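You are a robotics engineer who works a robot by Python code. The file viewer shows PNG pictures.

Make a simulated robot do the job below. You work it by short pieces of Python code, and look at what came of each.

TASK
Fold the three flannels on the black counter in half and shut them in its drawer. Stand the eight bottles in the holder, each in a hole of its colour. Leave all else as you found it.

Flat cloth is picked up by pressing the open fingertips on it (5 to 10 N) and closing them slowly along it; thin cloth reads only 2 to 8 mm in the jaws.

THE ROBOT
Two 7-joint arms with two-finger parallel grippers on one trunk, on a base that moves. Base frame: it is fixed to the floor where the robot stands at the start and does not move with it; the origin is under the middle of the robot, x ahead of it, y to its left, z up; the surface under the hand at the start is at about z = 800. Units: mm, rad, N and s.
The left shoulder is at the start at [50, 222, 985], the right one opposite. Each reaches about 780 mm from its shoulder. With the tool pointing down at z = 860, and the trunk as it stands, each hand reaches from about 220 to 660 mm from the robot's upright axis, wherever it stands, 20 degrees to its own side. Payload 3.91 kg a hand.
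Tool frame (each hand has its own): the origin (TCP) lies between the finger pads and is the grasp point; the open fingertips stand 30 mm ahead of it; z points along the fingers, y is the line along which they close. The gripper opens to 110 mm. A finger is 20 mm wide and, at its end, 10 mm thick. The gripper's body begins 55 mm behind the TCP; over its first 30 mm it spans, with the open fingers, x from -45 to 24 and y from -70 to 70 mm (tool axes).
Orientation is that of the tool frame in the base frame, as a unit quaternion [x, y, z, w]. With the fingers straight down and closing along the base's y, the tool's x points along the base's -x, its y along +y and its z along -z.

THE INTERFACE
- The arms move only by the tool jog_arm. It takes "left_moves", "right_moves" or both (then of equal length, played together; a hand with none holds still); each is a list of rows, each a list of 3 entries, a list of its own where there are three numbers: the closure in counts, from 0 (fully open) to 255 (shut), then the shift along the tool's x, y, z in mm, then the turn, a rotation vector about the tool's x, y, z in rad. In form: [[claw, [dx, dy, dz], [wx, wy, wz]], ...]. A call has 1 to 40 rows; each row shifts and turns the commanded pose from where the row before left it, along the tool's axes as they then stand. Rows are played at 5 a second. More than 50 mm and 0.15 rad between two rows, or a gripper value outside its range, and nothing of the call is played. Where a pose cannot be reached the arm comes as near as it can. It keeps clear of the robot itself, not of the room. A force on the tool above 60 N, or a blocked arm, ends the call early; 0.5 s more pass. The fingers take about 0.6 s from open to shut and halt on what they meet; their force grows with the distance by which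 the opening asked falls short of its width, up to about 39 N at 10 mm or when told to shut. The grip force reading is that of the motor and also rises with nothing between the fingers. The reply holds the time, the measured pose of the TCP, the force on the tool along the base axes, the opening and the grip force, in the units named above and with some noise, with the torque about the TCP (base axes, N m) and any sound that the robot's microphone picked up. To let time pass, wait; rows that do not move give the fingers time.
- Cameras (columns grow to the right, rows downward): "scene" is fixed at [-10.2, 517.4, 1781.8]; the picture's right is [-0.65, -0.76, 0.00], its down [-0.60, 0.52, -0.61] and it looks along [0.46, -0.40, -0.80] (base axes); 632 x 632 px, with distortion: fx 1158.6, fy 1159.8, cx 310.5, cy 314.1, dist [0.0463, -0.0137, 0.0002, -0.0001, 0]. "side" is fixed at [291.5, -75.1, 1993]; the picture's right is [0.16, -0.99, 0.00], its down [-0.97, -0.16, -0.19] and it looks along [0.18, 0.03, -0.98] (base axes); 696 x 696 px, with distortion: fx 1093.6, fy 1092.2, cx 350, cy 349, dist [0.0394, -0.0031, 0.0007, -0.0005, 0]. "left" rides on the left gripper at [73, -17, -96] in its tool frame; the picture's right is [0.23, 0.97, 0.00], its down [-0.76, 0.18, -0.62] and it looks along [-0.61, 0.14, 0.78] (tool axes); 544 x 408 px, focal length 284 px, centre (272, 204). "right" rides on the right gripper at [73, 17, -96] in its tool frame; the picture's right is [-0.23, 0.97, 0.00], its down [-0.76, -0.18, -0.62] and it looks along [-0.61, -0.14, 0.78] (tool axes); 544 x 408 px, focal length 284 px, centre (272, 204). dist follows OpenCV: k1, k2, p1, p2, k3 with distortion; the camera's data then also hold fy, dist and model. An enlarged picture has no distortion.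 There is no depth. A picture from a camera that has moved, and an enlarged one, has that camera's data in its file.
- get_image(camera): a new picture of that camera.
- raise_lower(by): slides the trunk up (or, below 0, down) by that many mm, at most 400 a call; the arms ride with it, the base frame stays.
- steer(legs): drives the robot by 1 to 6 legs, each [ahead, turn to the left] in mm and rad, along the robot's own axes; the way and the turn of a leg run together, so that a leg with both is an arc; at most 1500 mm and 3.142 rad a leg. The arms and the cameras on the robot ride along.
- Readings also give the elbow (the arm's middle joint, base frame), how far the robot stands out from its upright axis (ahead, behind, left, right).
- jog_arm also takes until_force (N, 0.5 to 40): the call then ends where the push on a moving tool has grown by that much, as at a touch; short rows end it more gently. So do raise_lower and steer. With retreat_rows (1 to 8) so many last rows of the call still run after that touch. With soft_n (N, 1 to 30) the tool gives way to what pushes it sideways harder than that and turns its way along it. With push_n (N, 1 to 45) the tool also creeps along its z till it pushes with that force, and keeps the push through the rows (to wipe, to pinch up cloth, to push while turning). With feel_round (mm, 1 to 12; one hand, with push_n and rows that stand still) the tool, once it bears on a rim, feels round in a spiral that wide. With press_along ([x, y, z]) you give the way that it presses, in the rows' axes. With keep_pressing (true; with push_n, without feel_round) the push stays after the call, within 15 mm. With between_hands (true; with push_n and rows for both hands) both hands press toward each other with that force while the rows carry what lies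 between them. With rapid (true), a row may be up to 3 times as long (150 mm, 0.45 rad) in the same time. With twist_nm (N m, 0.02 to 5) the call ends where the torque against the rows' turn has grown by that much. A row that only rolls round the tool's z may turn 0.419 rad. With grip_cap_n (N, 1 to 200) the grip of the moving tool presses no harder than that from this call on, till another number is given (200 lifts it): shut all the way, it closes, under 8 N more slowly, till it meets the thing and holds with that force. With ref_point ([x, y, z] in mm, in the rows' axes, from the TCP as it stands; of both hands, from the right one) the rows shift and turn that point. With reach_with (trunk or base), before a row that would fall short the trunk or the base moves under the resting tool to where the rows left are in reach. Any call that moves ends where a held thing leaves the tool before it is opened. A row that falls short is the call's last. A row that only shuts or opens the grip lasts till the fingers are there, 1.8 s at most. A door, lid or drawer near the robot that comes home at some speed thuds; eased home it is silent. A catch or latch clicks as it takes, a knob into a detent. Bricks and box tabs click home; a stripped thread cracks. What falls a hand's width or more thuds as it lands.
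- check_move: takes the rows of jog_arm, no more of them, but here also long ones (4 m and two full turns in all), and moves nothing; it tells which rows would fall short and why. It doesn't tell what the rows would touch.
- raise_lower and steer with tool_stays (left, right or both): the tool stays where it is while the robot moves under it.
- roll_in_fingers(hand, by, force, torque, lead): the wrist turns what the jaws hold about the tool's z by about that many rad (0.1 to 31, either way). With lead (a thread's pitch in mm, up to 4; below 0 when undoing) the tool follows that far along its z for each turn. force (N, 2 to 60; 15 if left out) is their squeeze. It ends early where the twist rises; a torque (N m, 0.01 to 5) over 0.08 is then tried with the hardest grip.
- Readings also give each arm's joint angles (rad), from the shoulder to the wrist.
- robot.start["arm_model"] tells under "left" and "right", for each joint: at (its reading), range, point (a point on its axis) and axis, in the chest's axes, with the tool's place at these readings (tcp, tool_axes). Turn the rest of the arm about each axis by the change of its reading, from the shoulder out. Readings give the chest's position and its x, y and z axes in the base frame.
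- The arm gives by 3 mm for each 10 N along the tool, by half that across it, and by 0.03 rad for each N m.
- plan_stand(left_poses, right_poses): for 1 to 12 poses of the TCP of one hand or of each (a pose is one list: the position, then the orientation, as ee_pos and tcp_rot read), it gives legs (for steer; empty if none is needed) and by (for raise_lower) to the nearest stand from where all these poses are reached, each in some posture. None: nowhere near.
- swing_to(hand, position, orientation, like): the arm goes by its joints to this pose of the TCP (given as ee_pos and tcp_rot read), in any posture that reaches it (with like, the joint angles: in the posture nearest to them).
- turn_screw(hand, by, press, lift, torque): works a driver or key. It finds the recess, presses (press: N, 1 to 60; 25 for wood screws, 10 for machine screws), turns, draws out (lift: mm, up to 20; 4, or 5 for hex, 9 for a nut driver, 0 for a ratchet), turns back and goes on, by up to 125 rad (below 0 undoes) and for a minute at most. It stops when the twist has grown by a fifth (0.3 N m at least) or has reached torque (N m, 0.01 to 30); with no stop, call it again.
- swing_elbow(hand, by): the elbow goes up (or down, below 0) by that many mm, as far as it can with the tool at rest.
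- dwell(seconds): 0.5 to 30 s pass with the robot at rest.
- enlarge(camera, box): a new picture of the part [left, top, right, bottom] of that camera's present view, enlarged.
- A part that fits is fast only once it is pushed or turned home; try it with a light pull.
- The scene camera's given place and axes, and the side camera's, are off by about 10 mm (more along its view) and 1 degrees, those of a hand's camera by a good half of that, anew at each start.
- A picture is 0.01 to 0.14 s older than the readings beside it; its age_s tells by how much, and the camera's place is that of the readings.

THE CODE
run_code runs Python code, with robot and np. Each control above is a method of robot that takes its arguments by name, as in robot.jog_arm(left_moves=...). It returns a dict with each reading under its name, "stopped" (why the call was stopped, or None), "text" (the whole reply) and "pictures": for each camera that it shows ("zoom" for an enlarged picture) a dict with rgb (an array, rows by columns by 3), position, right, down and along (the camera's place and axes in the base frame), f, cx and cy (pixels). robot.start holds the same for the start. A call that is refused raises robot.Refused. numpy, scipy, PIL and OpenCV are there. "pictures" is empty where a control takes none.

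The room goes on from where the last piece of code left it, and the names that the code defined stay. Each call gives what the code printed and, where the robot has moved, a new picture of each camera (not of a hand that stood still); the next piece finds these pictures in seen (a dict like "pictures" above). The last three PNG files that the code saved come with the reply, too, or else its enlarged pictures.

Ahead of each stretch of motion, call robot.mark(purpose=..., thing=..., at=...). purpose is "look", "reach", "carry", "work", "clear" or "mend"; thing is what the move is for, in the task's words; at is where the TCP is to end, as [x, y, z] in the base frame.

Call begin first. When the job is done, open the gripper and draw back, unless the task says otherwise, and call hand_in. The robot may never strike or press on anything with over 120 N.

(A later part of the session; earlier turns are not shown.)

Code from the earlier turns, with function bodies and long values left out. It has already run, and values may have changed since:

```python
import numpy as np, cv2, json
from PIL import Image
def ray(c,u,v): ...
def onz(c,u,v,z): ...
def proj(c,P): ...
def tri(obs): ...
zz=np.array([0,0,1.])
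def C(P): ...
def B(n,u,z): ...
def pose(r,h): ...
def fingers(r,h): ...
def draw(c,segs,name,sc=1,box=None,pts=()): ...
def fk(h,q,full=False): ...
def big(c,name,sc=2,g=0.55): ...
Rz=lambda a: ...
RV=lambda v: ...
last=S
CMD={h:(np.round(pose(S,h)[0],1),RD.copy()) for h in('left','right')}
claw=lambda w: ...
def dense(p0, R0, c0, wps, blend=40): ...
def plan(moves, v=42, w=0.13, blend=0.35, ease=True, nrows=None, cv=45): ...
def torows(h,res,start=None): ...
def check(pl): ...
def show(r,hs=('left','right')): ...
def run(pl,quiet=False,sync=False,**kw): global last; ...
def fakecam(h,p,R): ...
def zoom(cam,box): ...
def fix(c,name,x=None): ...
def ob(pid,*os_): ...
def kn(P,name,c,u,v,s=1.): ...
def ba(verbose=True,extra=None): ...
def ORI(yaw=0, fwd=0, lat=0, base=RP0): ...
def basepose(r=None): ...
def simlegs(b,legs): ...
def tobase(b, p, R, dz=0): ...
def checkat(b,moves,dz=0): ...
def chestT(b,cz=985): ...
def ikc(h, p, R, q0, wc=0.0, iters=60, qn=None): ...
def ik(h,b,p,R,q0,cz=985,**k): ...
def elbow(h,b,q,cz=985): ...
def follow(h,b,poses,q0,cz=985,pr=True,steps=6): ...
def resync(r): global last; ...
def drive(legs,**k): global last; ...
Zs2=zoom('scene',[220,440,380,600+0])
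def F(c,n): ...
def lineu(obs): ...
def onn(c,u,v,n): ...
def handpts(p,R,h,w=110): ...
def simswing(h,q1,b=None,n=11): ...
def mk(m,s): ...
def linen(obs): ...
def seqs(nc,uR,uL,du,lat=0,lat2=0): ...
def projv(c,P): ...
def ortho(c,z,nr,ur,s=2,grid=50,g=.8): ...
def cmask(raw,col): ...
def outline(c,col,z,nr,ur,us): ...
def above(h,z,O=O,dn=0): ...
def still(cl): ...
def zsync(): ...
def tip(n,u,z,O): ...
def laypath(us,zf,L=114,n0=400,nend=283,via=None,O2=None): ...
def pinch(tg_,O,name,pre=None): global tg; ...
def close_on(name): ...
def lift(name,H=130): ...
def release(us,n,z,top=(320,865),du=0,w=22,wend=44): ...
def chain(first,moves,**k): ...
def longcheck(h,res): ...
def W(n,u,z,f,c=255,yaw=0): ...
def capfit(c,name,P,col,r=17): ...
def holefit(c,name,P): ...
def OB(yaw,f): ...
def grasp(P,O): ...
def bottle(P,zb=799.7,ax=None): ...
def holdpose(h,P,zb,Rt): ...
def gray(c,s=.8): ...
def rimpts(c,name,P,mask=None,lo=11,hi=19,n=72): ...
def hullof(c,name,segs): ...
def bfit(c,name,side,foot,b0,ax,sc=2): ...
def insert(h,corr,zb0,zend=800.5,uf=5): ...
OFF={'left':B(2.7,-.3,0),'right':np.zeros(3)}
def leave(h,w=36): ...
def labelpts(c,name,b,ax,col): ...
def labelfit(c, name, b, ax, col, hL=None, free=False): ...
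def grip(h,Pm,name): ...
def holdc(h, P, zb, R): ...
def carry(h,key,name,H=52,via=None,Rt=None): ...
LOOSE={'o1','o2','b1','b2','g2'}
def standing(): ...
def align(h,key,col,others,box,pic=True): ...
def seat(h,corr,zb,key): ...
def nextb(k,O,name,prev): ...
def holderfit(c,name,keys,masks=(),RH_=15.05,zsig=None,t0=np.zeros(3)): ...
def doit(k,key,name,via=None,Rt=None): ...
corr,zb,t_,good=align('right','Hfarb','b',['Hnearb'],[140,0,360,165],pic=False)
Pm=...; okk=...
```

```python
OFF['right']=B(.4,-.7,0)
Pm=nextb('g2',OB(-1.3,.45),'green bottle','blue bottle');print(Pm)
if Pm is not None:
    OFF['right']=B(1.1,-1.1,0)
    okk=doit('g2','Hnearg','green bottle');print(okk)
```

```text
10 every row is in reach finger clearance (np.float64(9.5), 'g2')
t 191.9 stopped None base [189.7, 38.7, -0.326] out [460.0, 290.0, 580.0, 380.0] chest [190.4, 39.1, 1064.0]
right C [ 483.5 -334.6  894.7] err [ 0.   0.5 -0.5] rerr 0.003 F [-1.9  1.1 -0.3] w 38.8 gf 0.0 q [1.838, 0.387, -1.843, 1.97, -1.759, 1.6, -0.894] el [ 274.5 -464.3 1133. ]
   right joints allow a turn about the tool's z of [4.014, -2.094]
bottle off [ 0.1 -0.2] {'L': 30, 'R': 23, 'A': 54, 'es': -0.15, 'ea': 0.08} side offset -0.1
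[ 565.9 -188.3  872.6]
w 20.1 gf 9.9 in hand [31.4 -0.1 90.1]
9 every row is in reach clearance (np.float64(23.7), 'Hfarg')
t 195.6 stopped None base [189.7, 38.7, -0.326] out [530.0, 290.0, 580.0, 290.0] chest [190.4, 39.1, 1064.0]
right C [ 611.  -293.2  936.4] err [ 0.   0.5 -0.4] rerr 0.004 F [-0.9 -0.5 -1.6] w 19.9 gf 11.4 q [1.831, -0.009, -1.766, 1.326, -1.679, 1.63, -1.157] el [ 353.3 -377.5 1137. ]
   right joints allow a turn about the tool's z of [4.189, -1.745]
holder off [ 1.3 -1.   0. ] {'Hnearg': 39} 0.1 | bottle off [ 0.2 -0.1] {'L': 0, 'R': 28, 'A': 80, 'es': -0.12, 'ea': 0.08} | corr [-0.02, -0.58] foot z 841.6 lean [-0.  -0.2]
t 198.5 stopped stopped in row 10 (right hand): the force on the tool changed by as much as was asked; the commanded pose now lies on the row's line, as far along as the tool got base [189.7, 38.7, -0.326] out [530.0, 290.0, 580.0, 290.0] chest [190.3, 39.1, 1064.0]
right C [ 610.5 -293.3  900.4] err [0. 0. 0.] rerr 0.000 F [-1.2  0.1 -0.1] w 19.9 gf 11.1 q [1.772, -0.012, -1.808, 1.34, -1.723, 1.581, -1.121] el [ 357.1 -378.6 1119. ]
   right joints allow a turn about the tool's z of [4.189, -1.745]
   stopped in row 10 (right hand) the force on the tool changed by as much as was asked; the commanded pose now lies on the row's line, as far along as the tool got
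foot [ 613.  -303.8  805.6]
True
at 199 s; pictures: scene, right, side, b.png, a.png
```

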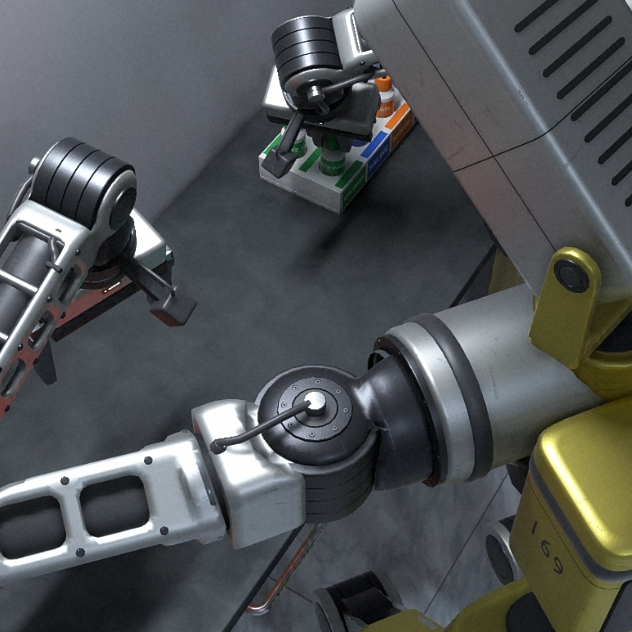

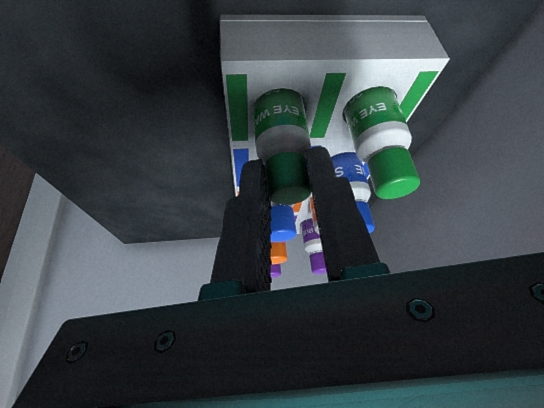

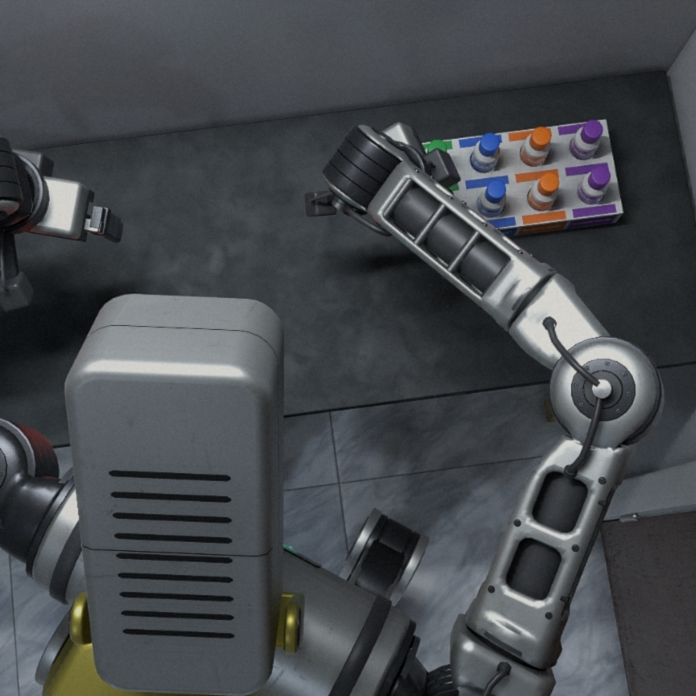

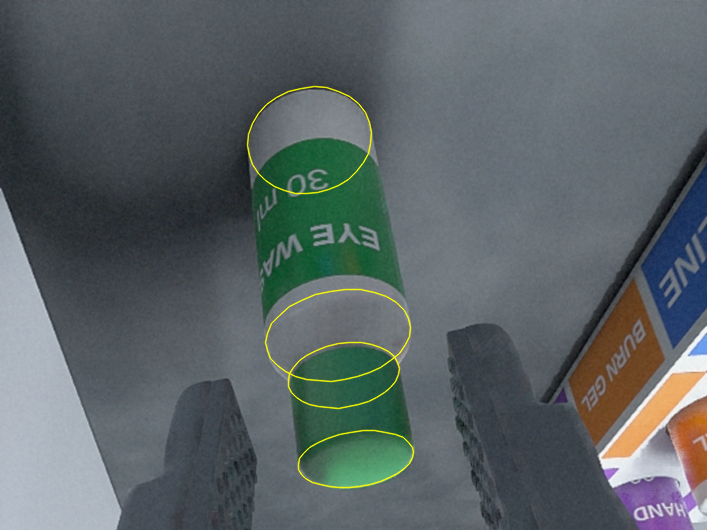

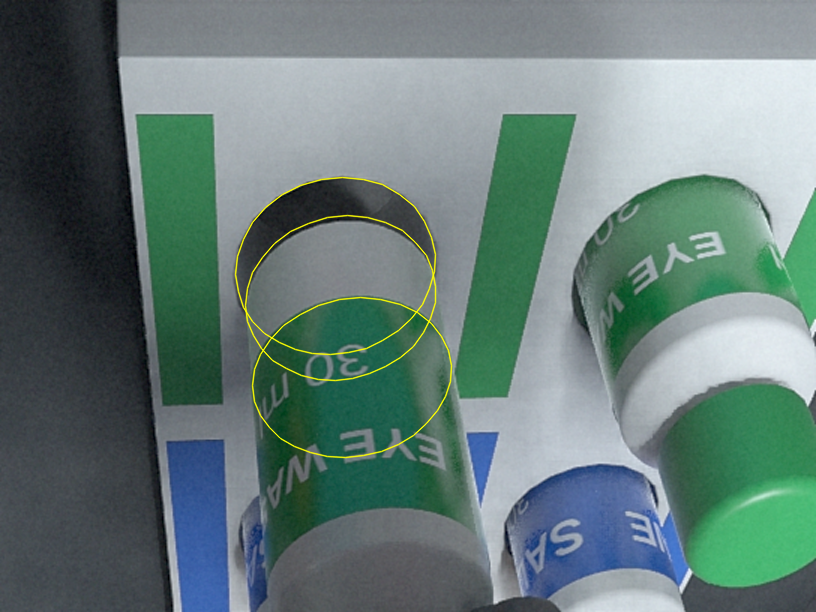

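```python
p,R=CMD['right'];end=B(450,-235,985)
first={'right':[(p,R,claw(36))]}
pl=chain(first,{'right':[(p-R[:,2]*20+zz*38,R,claw(36)),(end,OB(-1.3,.3),0)]},v=34,blend=.35)
t=check(pl);print(t[:200])
if t.startswith('every'):
    robot.mark(purpose='clear',thing='green bottle',at=end.tolist())
    r=run(pl)
    Za=zoom('side',[395,105,635,345]);Zb_=zoom('scene',[220,440,380,600]);Zc=zoom('scene',[240,30,440,230])
    Image.fromarray(np.hstack([cv2.resize(big(Za,None,1,.8),(632,632)),big(Zc,None,1,.8)])).save('a.png')
    Image.fromarray(np.hstack([big(Zs2,None,1),big(Zb_,None,1)])).save('b.png')
    print(last['left_gripper_width'],last['right_gripper_width'])
```

```text
every row is in reach
t 201.2 stopped None base [189.8, 38.7, -0.326] out [390.0, 290.0, 580.0, 330.0] chest [190.4, 39.0, 1064.0]
right C [ 449.4 -235.1  984.1] err [-0.6 -0.1 -0.9] rerr 0.005 F [-1.8 -0.1 -1.2] w 110.0 gf 0.0 q [1.944, 0.262, -1.546, 2.014, -1.395, 1.751, -0.73] el [ 293.3 -433.4 1171. ]
   right joints allow a turn about the tool's z of [4.363, -2.269]
107.5 110.0
at 201 s; pictures: scene, right, side, a.png, b.png
```

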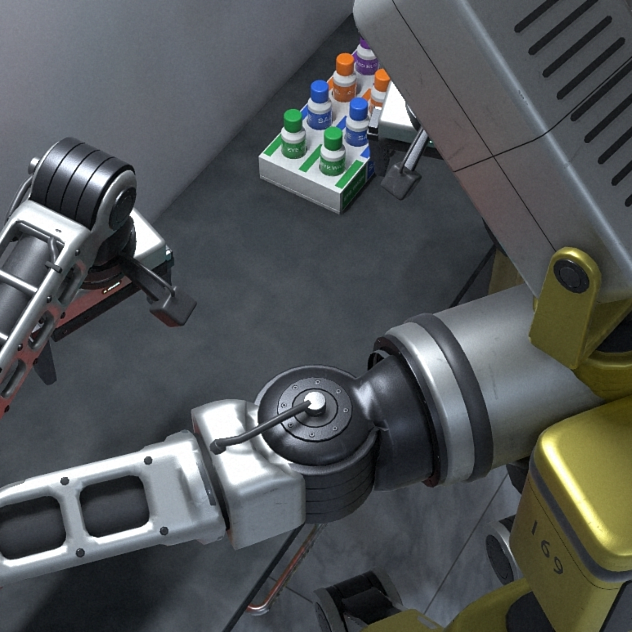

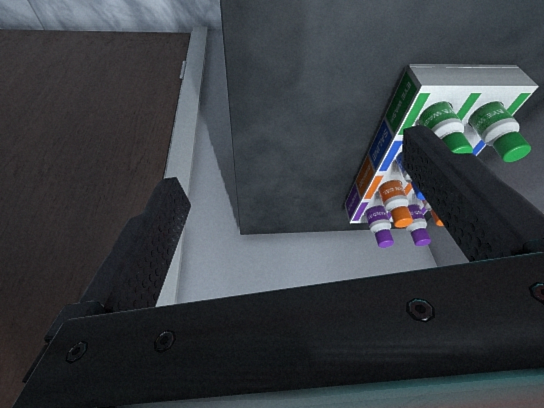

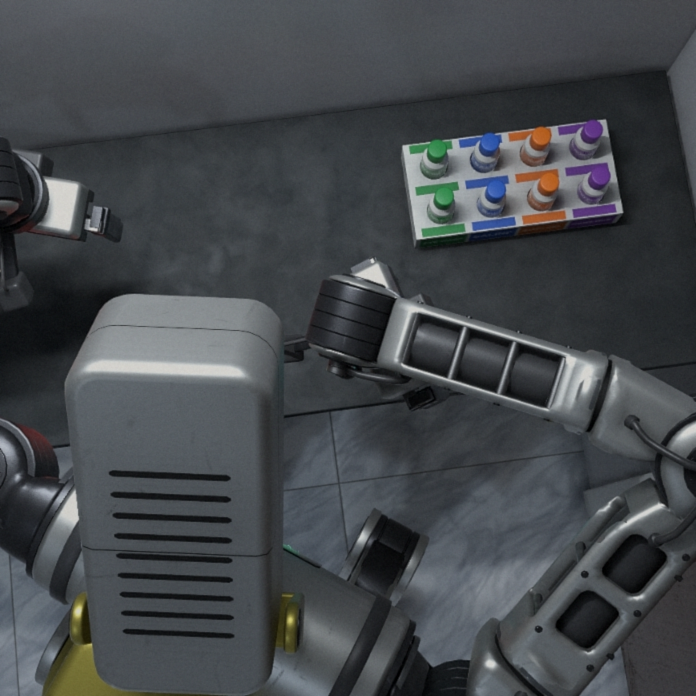

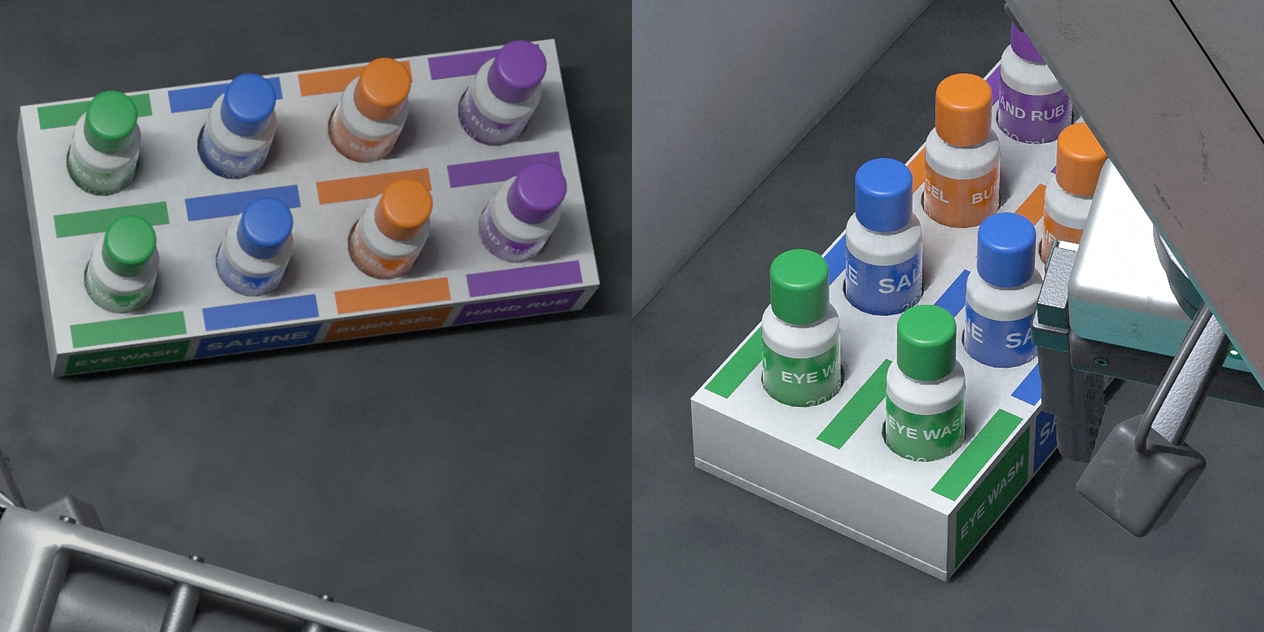

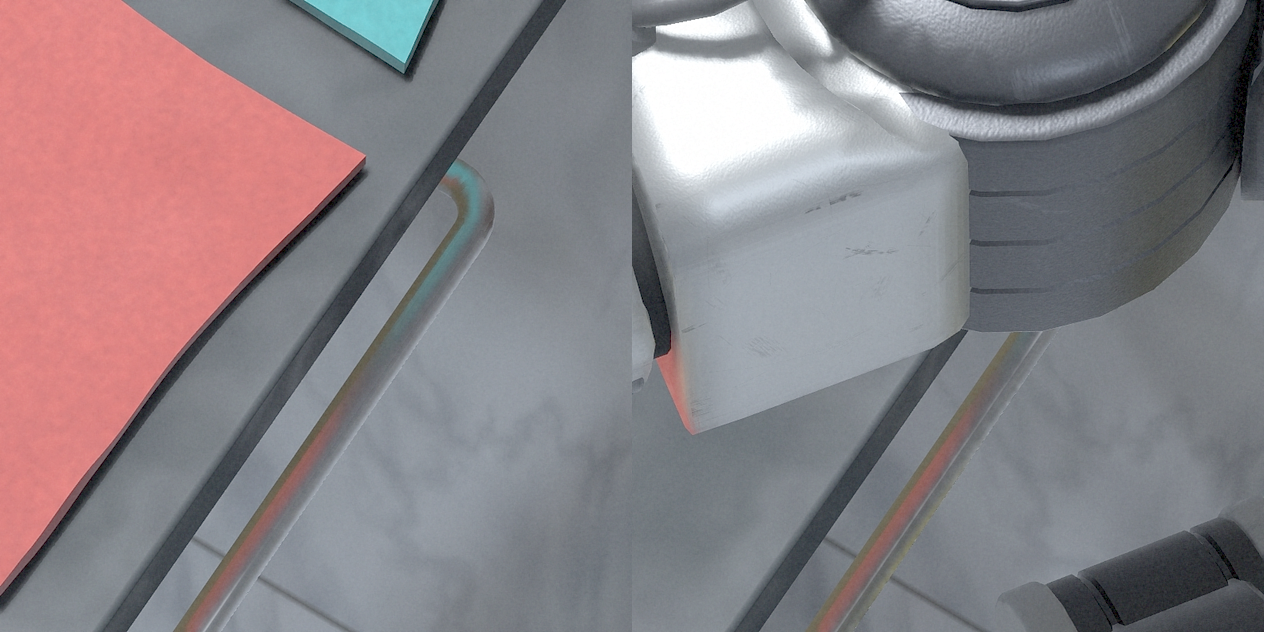

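Request:
hand_in()

```text
Handed in.
```

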